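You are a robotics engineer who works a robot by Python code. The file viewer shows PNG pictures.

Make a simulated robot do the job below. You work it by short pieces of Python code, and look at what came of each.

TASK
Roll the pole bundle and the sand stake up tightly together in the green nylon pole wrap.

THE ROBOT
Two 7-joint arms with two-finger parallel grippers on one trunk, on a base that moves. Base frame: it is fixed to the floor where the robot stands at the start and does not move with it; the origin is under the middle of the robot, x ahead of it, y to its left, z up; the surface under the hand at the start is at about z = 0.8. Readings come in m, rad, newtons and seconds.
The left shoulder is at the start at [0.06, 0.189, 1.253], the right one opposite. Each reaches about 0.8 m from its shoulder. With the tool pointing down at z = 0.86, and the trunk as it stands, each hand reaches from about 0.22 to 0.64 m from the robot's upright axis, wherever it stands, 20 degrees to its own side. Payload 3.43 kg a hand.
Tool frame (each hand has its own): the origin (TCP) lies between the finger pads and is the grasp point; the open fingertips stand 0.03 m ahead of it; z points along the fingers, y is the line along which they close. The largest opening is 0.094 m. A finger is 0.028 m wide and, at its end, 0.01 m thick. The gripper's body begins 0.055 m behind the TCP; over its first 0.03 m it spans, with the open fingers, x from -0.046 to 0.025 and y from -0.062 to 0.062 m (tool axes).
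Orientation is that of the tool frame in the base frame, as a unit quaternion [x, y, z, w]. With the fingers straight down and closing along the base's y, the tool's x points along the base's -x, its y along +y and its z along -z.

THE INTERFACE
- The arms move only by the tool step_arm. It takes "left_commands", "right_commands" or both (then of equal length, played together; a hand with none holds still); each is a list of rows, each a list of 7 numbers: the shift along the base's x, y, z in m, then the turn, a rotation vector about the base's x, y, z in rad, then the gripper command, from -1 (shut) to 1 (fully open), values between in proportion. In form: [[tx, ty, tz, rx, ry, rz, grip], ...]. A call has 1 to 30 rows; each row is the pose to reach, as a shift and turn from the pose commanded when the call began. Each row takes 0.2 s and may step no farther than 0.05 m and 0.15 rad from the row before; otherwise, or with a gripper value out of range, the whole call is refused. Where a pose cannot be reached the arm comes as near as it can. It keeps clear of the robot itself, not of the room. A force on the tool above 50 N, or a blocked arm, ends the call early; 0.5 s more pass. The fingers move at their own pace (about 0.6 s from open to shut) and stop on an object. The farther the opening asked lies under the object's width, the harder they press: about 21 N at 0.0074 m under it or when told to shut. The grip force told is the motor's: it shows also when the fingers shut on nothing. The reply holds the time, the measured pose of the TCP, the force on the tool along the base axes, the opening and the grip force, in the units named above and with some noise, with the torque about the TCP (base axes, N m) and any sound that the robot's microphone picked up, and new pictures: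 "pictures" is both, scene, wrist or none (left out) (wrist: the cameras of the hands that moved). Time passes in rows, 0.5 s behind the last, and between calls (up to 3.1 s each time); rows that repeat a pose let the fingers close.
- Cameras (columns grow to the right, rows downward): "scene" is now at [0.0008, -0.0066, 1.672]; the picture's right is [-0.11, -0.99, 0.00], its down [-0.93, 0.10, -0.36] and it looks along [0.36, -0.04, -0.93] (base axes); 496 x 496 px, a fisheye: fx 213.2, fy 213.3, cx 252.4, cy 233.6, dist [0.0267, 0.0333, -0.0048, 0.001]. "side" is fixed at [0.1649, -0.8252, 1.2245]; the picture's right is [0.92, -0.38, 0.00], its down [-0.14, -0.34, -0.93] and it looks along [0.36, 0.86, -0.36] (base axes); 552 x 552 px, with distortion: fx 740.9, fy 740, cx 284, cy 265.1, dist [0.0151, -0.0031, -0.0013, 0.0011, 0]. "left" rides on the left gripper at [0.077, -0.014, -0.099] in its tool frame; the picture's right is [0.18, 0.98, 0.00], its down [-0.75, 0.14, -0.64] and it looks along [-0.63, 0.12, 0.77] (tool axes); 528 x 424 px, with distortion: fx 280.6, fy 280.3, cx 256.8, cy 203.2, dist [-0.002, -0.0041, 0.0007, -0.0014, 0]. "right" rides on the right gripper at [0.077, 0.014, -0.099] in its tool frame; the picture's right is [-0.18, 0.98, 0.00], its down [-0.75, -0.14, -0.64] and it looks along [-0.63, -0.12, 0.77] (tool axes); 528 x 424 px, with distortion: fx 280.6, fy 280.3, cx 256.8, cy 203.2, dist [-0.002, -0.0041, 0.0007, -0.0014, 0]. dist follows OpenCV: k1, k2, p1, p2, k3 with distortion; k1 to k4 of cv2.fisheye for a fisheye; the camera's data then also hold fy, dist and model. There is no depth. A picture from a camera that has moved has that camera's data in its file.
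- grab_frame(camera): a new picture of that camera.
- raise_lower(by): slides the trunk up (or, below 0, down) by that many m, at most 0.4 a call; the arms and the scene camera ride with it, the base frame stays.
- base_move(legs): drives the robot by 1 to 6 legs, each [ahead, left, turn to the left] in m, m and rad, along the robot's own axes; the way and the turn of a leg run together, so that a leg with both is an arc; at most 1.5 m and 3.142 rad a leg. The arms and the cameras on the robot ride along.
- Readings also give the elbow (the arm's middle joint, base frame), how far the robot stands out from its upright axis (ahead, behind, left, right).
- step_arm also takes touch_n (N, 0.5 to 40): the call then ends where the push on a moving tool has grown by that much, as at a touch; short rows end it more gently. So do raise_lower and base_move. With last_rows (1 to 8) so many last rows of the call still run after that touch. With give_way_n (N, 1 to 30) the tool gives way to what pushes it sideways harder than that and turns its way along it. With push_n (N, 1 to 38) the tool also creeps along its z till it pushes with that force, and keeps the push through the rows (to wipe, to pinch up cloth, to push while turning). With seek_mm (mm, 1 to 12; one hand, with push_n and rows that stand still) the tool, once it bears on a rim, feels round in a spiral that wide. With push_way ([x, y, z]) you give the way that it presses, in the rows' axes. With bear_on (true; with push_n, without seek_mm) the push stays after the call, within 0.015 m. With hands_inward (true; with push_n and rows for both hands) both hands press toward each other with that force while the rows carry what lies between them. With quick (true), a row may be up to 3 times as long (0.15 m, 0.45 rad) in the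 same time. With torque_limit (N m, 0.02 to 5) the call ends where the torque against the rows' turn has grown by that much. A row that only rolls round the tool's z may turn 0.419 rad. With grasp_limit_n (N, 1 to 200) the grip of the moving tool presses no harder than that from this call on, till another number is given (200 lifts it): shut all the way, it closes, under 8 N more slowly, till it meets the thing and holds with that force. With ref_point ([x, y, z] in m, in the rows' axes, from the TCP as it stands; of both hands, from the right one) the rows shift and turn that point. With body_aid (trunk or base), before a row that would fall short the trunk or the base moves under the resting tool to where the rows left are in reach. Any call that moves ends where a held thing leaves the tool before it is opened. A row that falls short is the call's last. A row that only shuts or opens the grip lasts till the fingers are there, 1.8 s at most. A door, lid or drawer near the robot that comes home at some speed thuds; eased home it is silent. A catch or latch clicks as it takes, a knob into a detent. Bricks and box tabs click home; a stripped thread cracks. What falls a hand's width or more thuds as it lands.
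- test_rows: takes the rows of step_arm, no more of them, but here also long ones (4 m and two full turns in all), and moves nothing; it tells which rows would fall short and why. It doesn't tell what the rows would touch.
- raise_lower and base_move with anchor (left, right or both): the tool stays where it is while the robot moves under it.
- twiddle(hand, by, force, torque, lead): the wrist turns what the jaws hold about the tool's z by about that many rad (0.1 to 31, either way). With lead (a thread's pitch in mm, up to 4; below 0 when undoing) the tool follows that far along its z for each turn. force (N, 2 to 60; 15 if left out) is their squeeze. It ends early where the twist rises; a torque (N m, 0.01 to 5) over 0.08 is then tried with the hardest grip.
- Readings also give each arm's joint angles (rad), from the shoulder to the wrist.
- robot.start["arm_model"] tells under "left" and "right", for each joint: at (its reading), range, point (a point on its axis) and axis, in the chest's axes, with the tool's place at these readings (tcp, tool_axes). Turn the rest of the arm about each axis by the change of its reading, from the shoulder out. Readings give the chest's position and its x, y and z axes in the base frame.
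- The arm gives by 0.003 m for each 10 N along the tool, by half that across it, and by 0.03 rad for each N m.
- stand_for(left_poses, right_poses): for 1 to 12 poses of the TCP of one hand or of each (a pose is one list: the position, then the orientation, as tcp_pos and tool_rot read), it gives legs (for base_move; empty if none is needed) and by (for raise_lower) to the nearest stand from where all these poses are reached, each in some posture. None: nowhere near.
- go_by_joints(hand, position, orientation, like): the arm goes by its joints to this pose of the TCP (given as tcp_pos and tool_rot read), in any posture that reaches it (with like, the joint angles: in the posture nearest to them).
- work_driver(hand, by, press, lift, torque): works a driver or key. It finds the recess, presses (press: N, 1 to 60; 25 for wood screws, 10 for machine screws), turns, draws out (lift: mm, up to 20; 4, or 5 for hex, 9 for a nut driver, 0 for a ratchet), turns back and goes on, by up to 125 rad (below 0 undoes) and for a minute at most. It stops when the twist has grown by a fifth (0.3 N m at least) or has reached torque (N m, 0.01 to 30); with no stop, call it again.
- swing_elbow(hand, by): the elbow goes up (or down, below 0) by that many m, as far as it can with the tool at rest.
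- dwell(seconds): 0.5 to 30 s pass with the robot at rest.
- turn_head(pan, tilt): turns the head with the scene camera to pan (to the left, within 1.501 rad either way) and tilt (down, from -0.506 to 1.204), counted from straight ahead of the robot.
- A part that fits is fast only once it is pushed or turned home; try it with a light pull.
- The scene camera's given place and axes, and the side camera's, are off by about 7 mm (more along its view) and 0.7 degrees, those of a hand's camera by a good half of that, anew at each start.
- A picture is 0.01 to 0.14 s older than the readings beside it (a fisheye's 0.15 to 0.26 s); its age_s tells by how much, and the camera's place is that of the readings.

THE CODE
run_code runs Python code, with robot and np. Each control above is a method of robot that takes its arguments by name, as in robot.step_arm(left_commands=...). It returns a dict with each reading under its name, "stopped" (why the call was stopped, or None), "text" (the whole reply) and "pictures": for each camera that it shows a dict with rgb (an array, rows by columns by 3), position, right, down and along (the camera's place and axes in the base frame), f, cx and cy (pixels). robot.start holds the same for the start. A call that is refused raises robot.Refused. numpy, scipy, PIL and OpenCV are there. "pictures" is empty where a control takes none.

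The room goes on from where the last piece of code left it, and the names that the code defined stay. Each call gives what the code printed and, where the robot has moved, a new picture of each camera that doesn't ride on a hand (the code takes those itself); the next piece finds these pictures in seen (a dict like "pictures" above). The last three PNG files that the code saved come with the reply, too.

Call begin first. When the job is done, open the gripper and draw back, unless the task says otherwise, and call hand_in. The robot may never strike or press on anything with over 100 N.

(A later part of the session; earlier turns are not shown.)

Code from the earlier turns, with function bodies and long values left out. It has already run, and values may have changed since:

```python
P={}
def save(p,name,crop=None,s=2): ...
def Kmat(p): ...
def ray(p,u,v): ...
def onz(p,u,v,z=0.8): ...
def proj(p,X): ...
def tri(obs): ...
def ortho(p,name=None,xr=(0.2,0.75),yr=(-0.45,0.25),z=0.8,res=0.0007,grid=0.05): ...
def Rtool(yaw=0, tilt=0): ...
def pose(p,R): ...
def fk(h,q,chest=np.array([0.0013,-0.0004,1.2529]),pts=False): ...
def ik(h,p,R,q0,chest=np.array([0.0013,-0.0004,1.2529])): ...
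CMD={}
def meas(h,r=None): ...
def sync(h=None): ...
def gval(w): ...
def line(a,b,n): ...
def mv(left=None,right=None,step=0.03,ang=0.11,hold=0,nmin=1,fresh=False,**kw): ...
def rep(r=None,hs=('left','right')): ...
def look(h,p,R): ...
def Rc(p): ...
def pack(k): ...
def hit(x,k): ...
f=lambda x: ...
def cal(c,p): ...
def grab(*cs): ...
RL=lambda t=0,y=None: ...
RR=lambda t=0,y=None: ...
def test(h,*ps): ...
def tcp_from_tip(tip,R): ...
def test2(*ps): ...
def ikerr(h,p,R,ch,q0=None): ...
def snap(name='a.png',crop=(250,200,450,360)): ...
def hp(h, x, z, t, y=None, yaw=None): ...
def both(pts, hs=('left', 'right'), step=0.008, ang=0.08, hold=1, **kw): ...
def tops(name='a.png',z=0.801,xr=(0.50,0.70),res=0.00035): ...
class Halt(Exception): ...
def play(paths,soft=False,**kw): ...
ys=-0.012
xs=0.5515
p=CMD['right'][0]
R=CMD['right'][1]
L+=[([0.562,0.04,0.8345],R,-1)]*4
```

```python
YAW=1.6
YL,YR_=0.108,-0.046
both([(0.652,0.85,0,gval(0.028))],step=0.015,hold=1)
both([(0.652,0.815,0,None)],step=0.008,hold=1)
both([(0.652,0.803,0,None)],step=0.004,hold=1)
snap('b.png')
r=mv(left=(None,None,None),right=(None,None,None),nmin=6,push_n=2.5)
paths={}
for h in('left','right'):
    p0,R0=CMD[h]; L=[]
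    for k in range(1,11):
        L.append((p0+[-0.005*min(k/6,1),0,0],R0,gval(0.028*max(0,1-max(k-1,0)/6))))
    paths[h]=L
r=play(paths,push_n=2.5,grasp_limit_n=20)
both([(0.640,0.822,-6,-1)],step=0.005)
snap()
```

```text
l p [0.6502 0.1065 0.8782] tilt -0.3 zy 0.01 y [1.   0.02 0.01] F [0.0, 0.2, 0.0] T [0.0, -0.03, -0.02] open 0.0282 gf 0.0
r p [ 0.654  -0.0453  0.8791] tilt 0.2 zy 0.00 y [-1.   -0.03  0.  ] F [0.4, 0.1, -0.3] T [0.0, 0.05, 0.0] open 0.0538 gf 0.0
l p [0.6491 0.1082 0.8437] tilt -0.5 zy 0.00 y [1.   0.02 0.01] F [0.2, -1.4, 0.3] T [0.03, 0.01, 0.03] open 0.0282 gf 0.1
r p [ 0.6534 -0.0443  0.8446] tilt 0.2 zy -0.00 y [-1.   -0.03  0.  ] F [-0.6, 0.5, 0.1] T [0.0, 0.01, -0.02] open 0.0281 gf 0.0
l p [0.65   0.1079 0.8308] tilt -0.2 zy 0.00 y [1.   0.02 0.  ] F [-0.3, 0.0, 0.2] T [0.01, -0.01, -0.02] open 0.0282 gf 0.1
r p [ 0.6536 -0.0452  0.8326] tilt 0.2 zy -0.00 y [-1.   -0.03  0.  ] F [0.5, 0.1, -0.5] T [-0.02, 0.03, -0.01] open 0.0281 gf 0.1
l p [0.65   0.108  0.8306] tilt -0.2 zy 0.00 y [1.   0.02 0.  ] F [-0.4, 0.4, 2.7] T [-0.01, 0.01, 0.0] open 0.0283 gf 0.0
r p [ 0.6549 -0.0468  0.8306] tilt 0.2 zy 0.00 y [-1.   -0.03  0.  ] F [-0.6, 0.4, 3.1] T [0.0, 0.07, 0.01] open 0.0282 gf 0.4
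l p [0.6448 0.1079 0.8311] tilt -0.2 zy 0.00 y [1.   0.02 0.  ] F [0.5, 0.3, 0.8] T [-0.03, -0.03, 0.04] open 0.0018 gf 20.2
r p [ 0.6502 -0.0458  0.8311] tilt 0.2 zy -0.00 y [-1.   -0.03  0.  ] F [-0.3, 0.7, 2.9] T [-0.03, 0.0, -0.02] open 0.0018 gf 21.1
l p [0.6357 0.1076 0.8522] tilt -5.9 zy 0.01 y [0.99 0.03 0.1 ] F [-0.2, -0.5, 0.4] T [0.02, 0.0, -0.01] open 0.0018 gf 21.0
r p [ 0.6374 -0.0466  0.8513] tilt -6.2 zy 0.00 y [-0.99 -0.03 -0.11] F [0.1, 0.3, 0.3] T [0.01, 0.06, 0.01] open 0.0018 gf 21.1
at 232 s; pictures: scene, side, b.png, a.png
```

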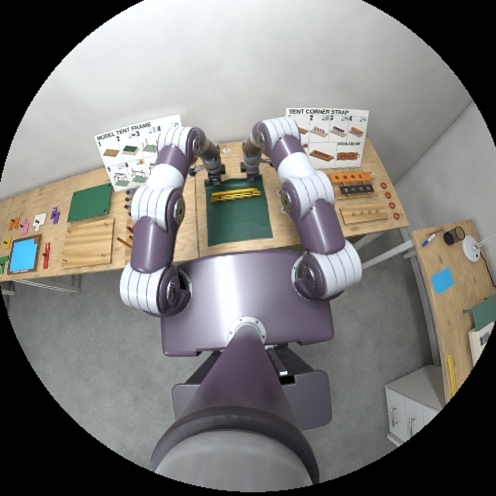

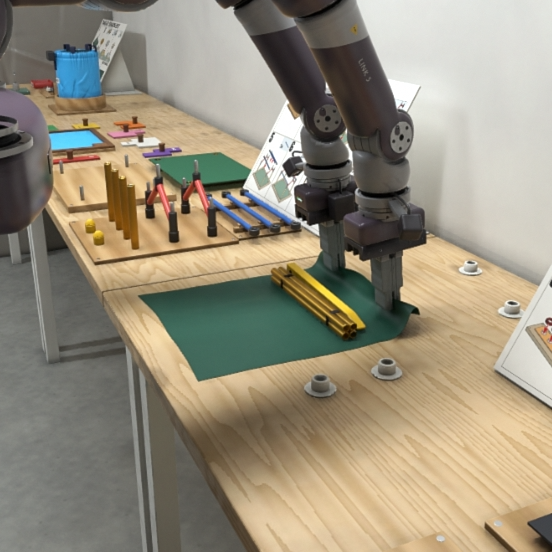

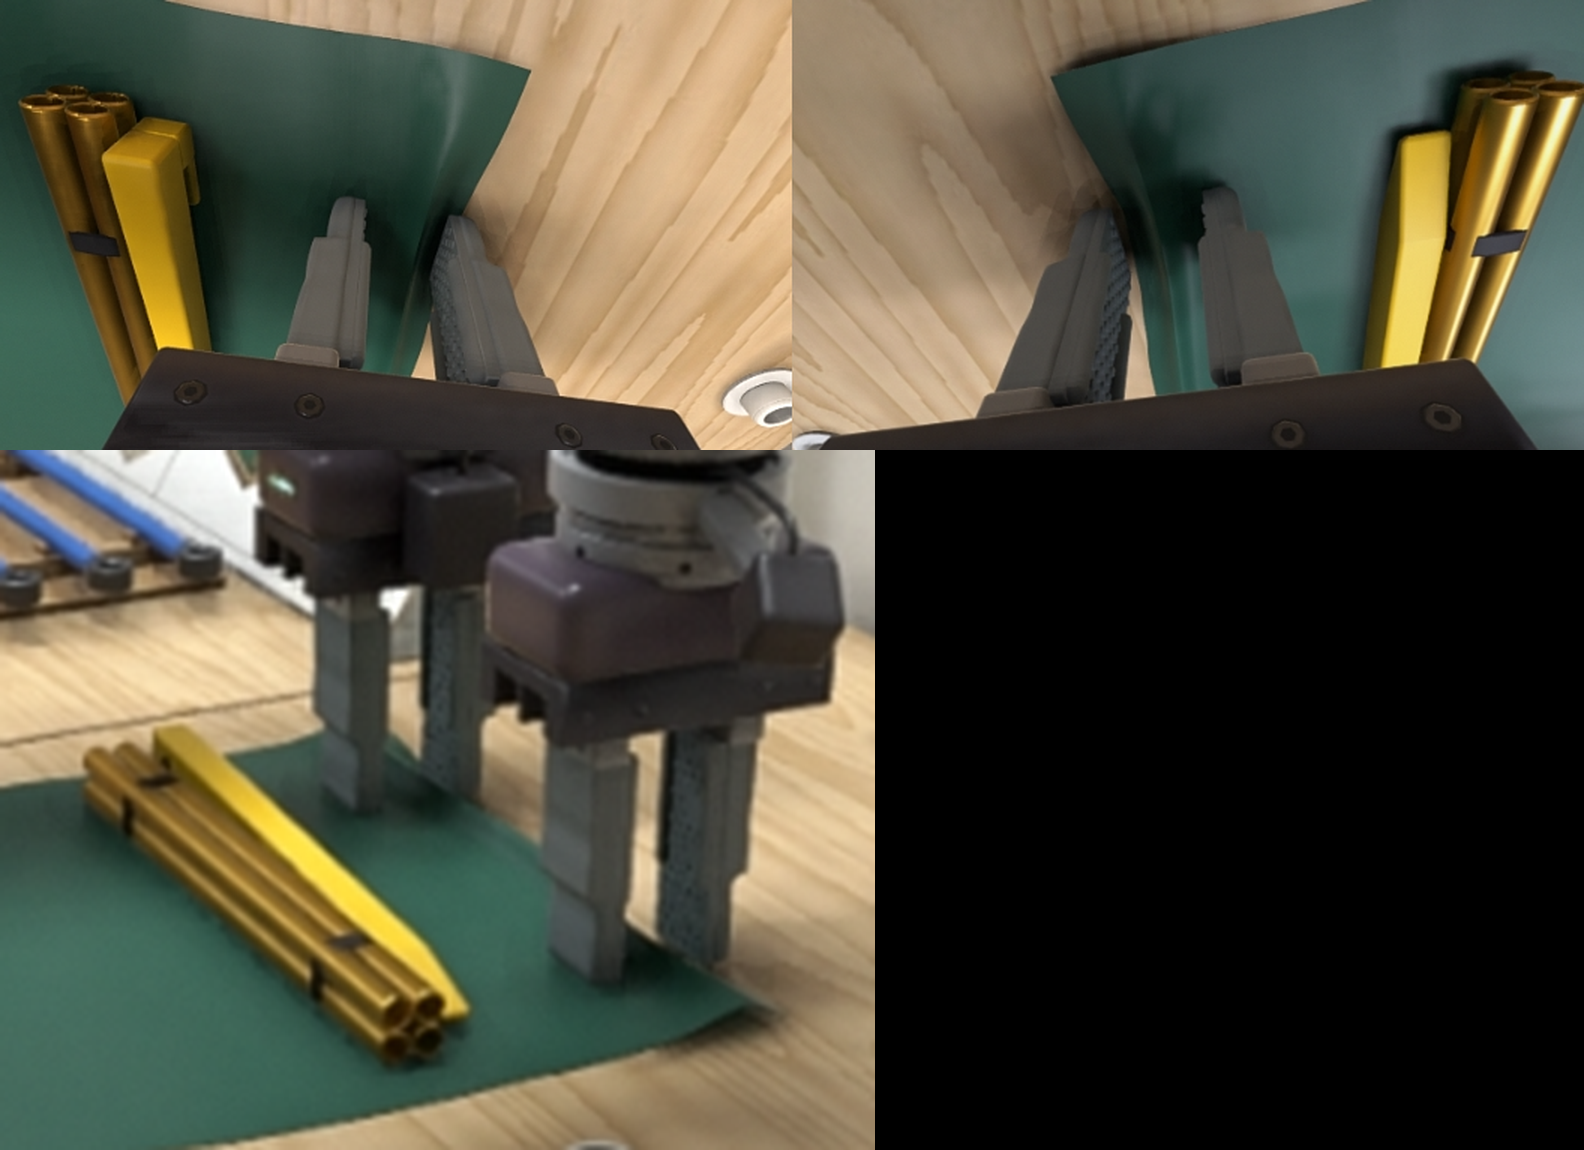

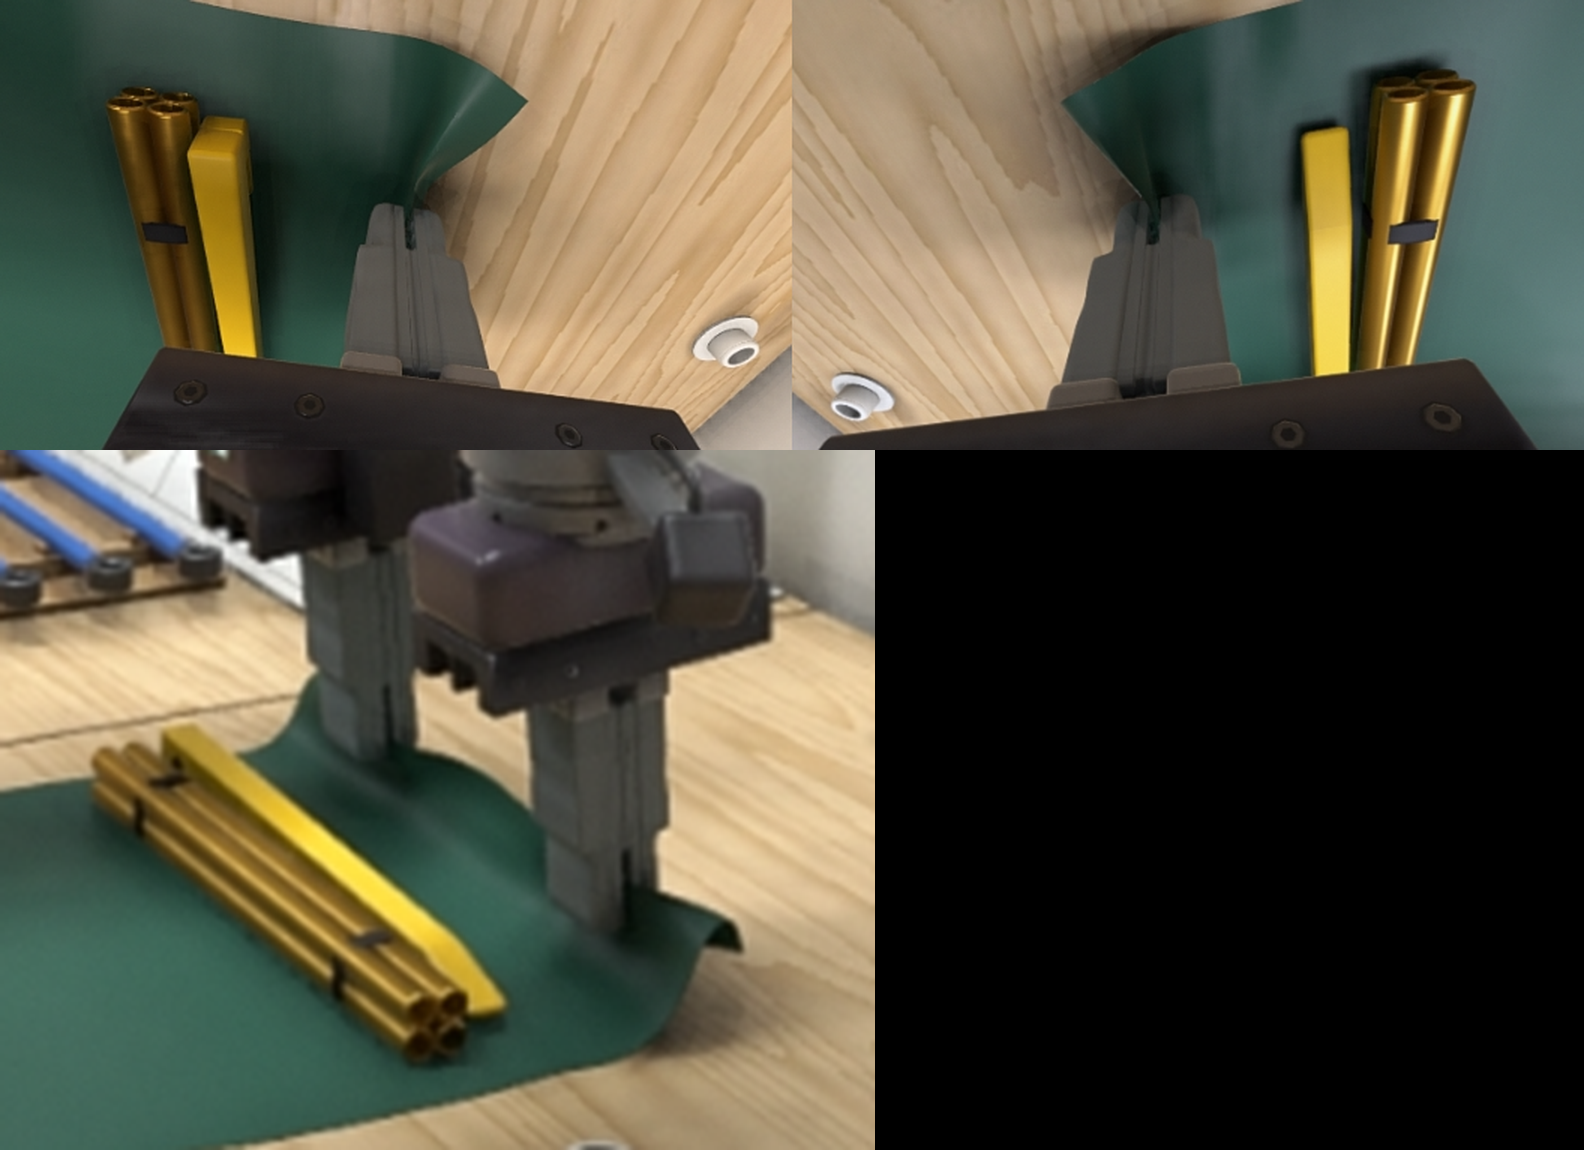

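```python
both([(0.628,0.838,-10,-1),(0.610,0.852,-16,-1),(0.590,0.857,-22,-1),(0.572,0.852,-30,-1),(0.558,0.841,-38,-1)],step=0.007,ang=0.06)
snap('a.png')
```

```text
l p [0.5379 0.1074 0.8645] tilt -38.0 zy 0.01 y [0.79 0.02 0.62] F [0.4, 0.1, 0.0] T [-0.04, 0.01, 0.04] open 0.0018 gf 21.4
r p [ 0.5415 -0.0467  0.8642] tilt -38.2 zy 0.01 y [-0.79 -0.02 -0.62] F [0.3, 0.3, -0.3] T [-0.02, 0.01, 0.02] open 0.0018 gf 21.3
at 236 s; pictures: scene, side, a.png
```

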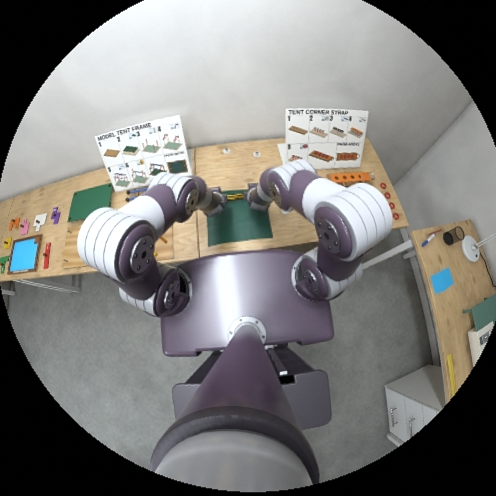

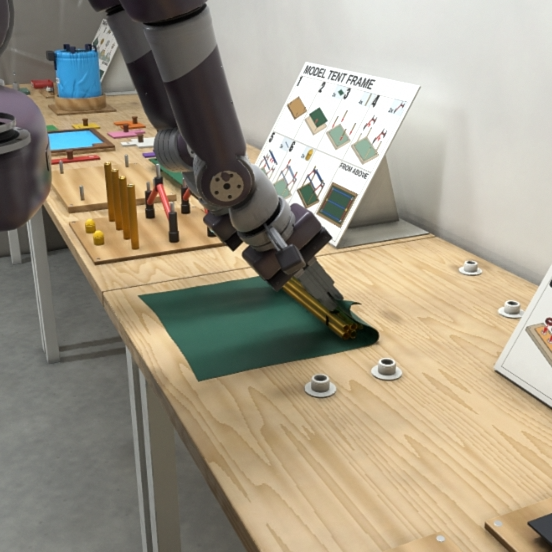

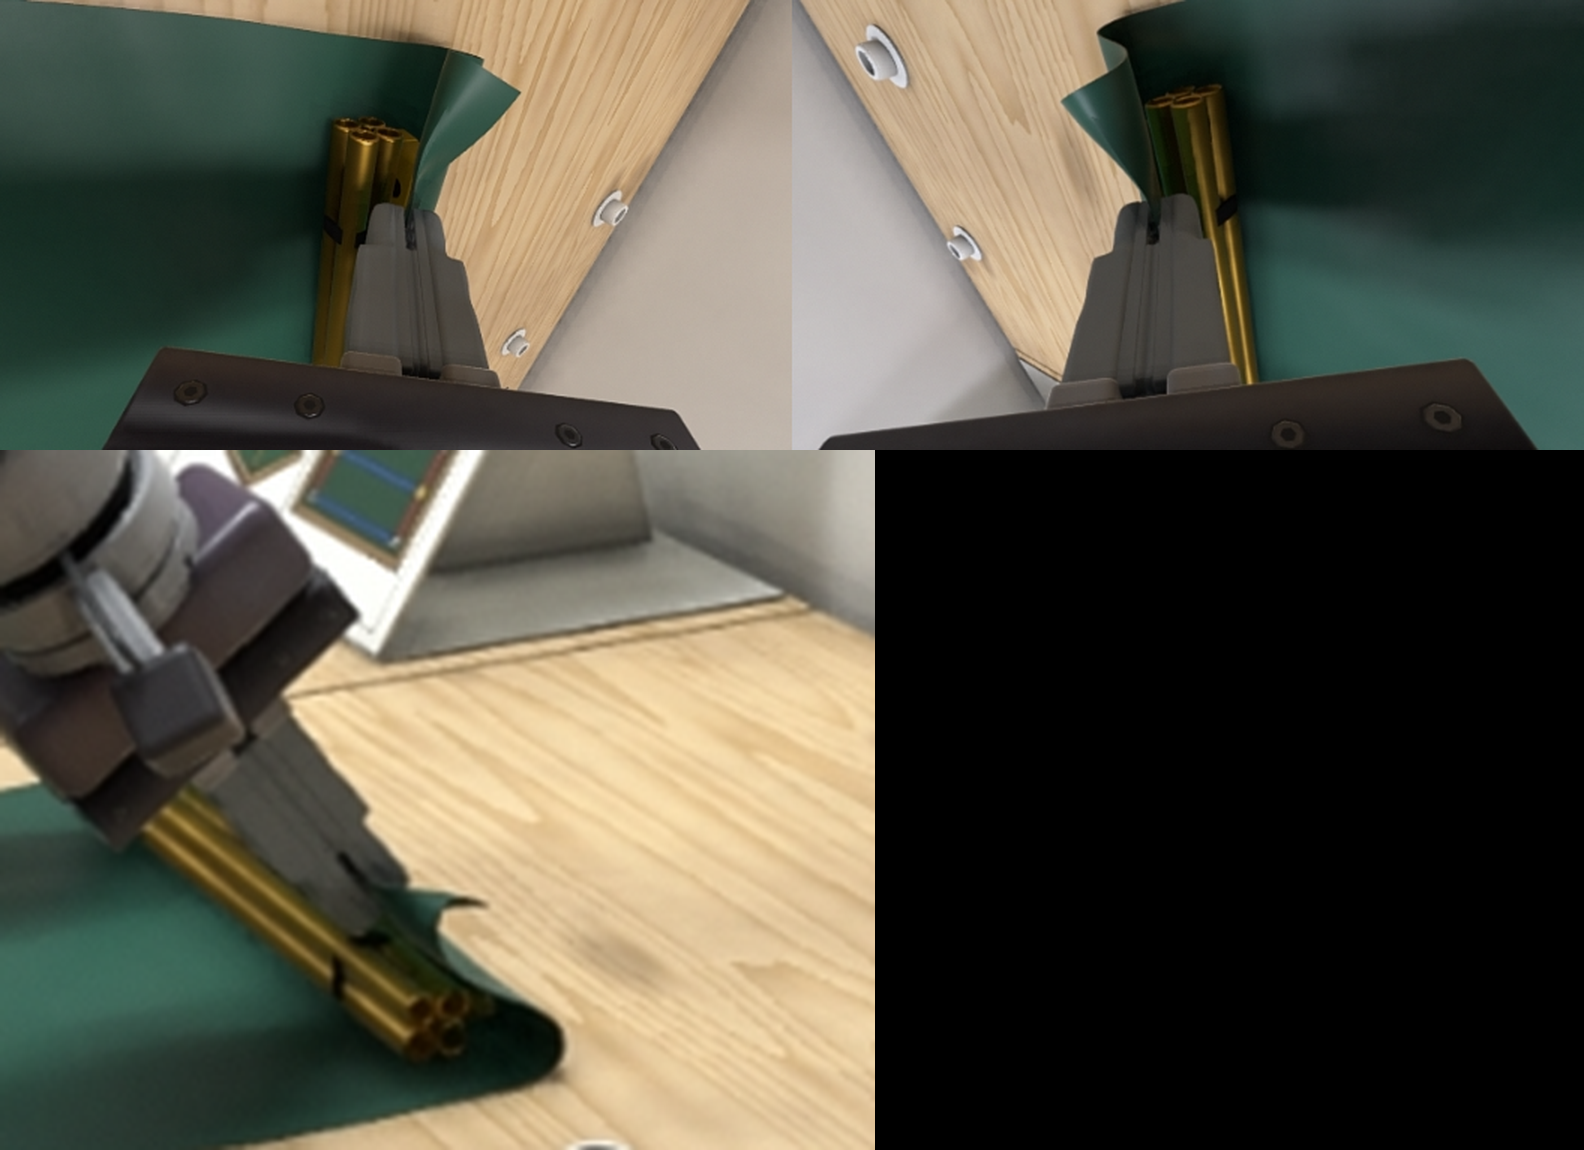

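```python
both([(0.546,0.833,-38,-1)],step=0.004,ang=0.06)
snap('a.png')
both([(0.538,0.826,-38,-1)],step=0.004,ang=0.06)
snap('b.png')
```

```text
l p [0.5252 0.1074 0.8567] tilt -37.9 zy 0.02 y [0.79 0.02 0.61] F [0.7, 0.0, -0.6] T [-0.03, 0.02, -0.02] open 0.0018 gf 20.8
r p [ 0.528  -0.0463  0.8558] tilt -38.2 zy 0.01 y [-0.79 -0.02 -0.62] F [-0.2, -0.9, 0.5] T [0.02, 0.03, -0.02] open 0.0018 gf 20.6
l p [0.5179 0.1069 0.8504] tilt -38.0 zy 0.02 y [0.79 0.02 0.62] F [0.7, 0.0, -0.4] T [-0.03, 0.01, -0.03] open 0.0018 gf 21.0
r p [ 0.5204 -0.0459  0.8492] tilt -38.2 zy 0.01 y [-0.79 -0.02 -0.62] F [0.2, 0.3, 0.2] T [-0.01, -0.02, 0.0] open 0.0018 gf 20.8
at 238 s; pictures: scene, side, a.png, b.png
```

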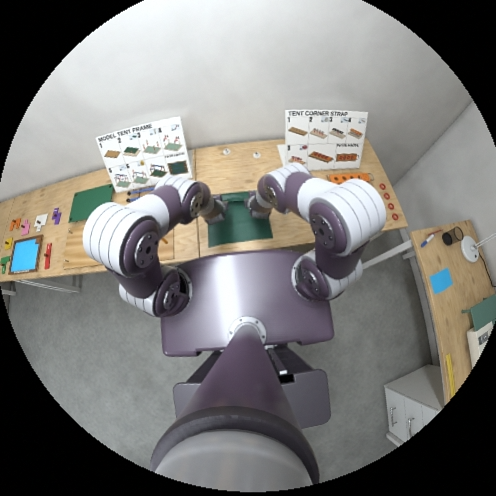

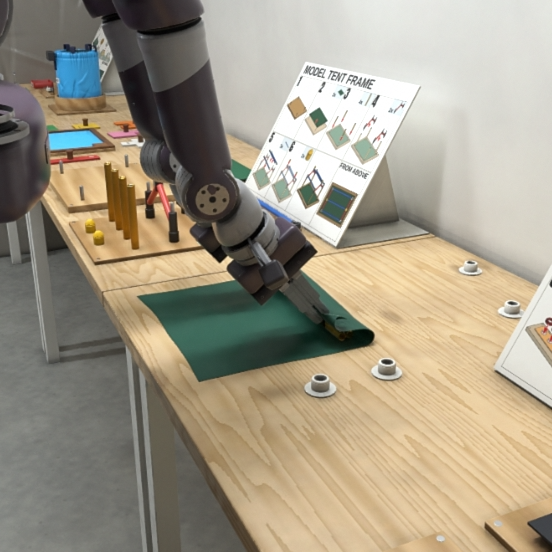

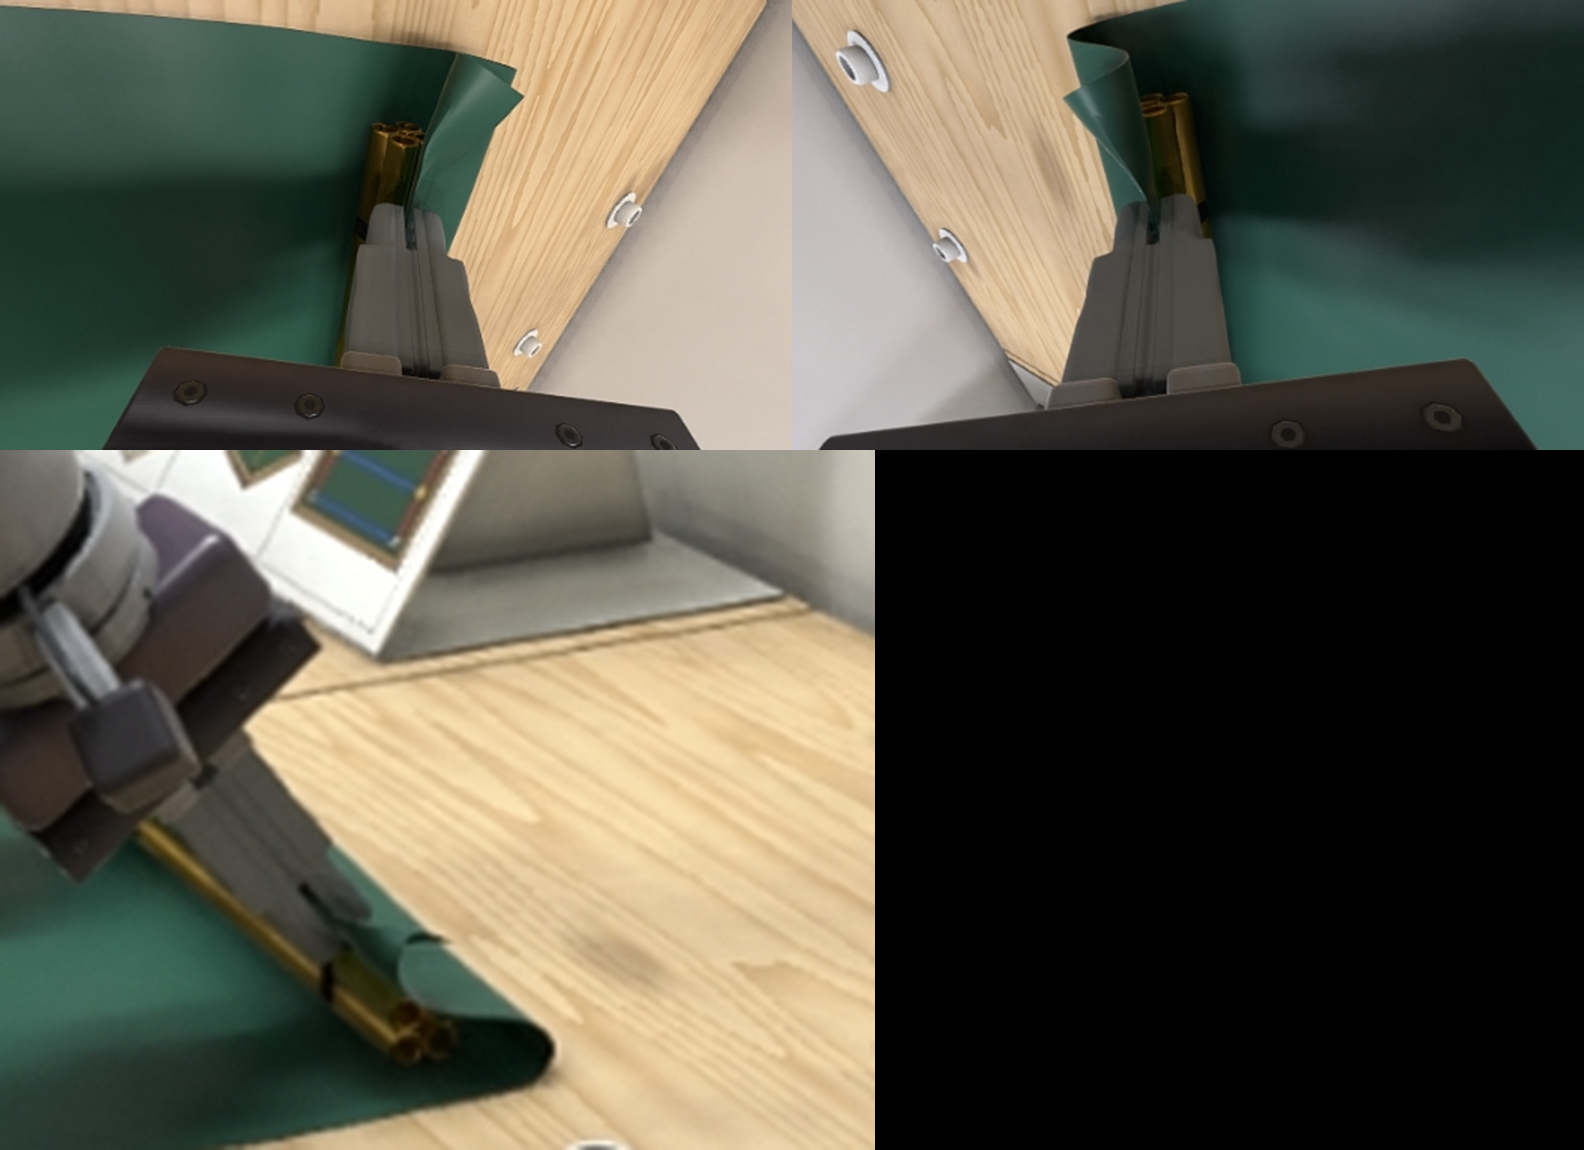

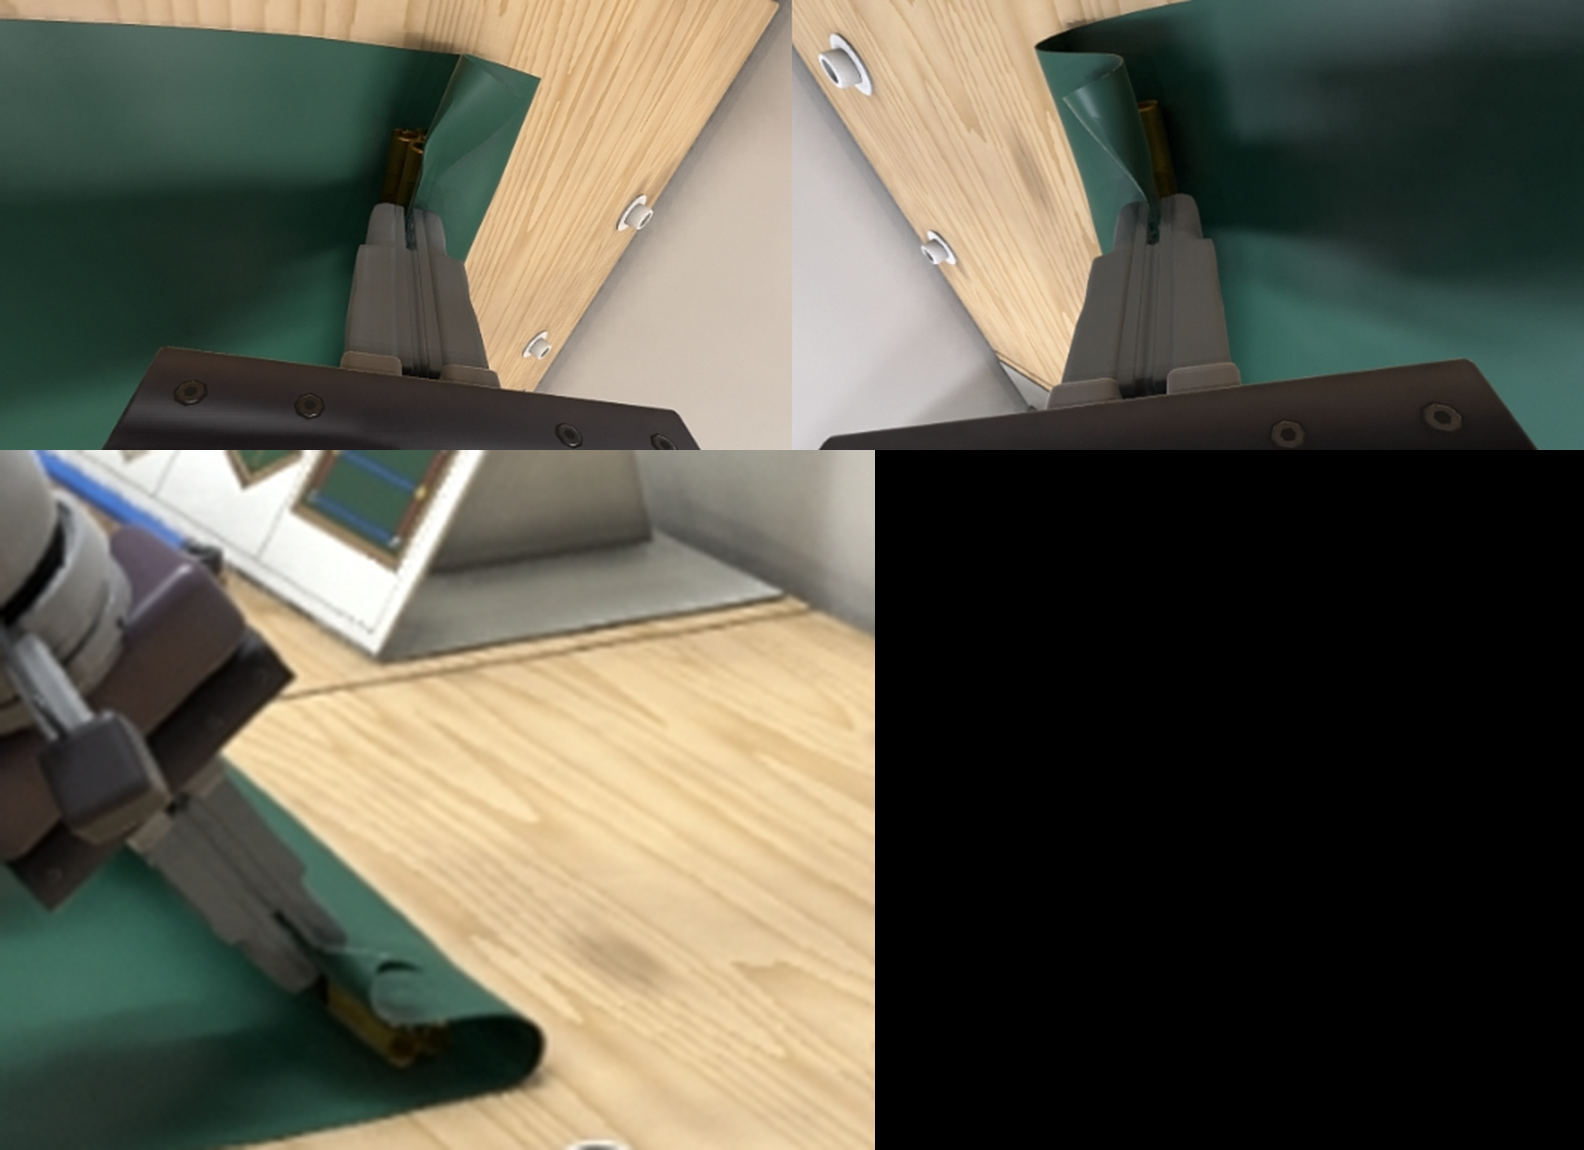

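```python
both([(0.534,0.824,-38,gval(0.016))],hs=('left',),step=0.002,hold=2)
both([(0.515,0.845,-38,gval(0.02)),(0.53,0.90,-15,gval(0.06))],hs=('left',),step=0.008,hold=0)
mv(left=([0.56,0.14,0.93],RL(0),1),step=0.015,hold=2)
snap('b.png');ortho(P['left'],'a.png',xr=(0.48,0.64),yr=(-0.10,0.21),res=0.0003,grid=0.02,z=0.82)
```

```text
l p [0.5127 0.1079 0.8473] tilt -37.8 zy 0.01 y [0.79 0.02 0.61] F [0.1, -0.1, 1.2] T [0.02, 0.0, -0.01] open 0.0158 gf 0.0
l p [0.5198 0.1062 0.9286] tilt -14.5 zy 0.00 y [0.97 0.02 0.25] F [0.3, -0.9, 0.5] T [-0.01, -0.01, 0.01] open 0.0602 gf 0.0
l p [0.5587 0.1389 0.9308] tilt -0.1 zy -0.00 y [1.   0.03 0.  ] F [0.3, -0.1, 0.7] T [-0.01, -0.01, 0.01] open 0.0939 gf 0.1
at 245 s; pictures: scene, side, b.png, a.png
```

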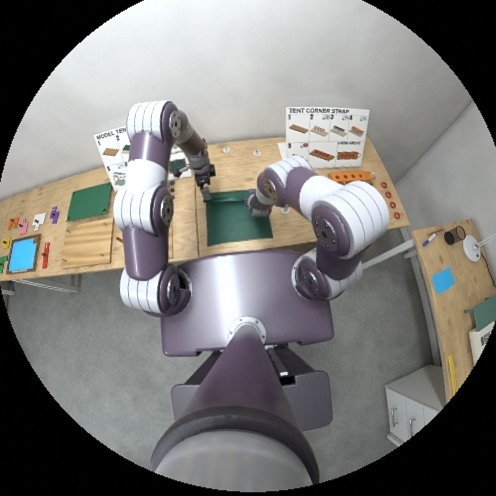

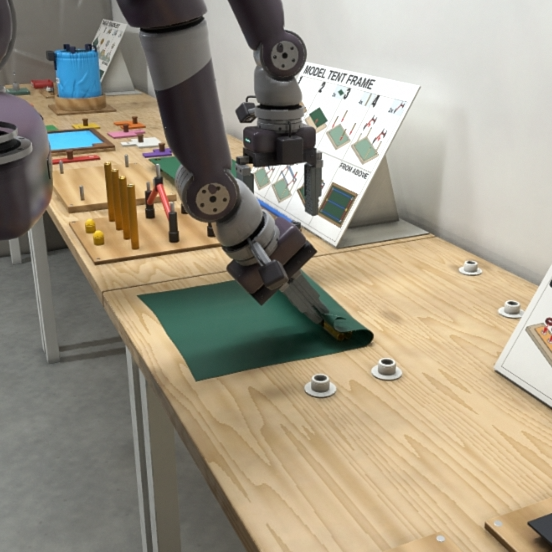

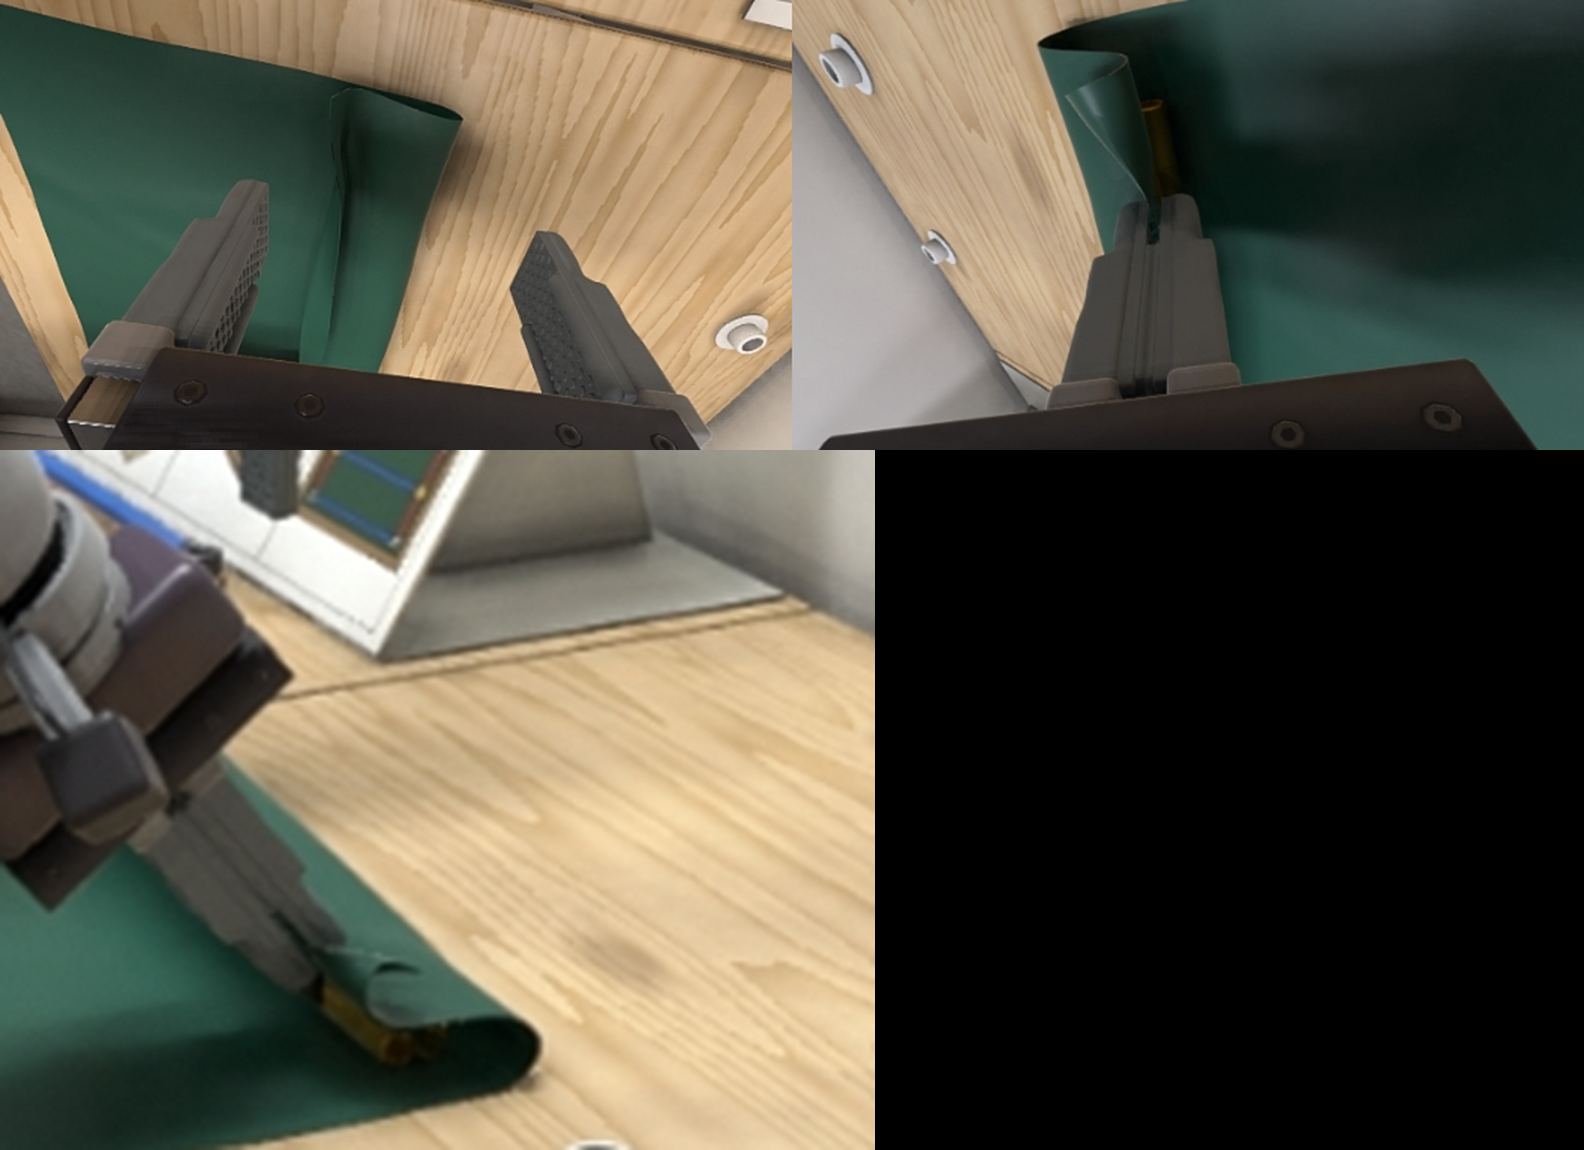

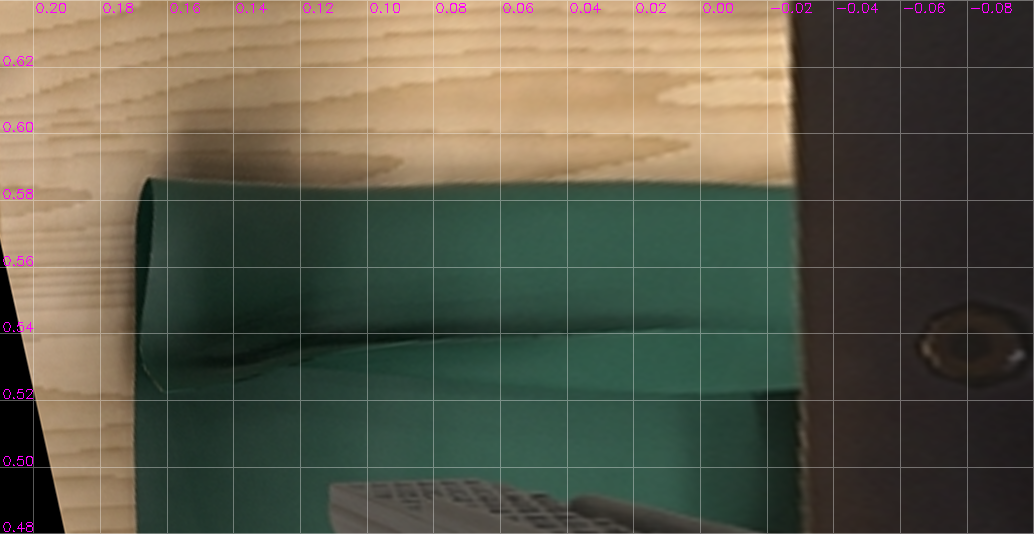

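```python
YL=0.100
w=0.07
both([(0.562+w/2,0.86,0,gval(w))],hs=('left',),step=0.015,hold=1)
both([(0.562+w/2,0.833,0,None),(0.538+w/2,0.830,0,None),(0.529+w/2,0.818,0,None)],hs=('left',),step=0.004,hold=1)
snap('a.png')
both([(0.532+w/2,0.811,0,None),(0.539+w/2,0.806,0,None)],hs=('left',),step=0.003,hold=1)
snap('b.png')
```

```text
l p [0.595  0.0997 0.8898] tilt 0.3 zy 0.00 y [ 1.    0.03 -0.01] F [-0.2, 0.1, 0.1] T [-0.03, -0.03, 0.04] open 0.0699 gf 0.1
l p [0.5627 0.0995 0.8475] tilt 0.2 zy 0.00 y [ 1.    0.03 -0.  ] F [0.4, 0.8, 0.5] T [0.01, 0.04, -0.01] open 0.0699 gf 0.1
l p [0.571  0.0992 0.835 ] tilt 0.3 zy 0.00 y [ 1.    0.03 -0.01] F [-0.8, -0.3, 0.8] T [-0.03, 0.02, 0.01] open 0.07 gf 0.2
at 253 s; pictures: scene, side, a.png, b.png
```

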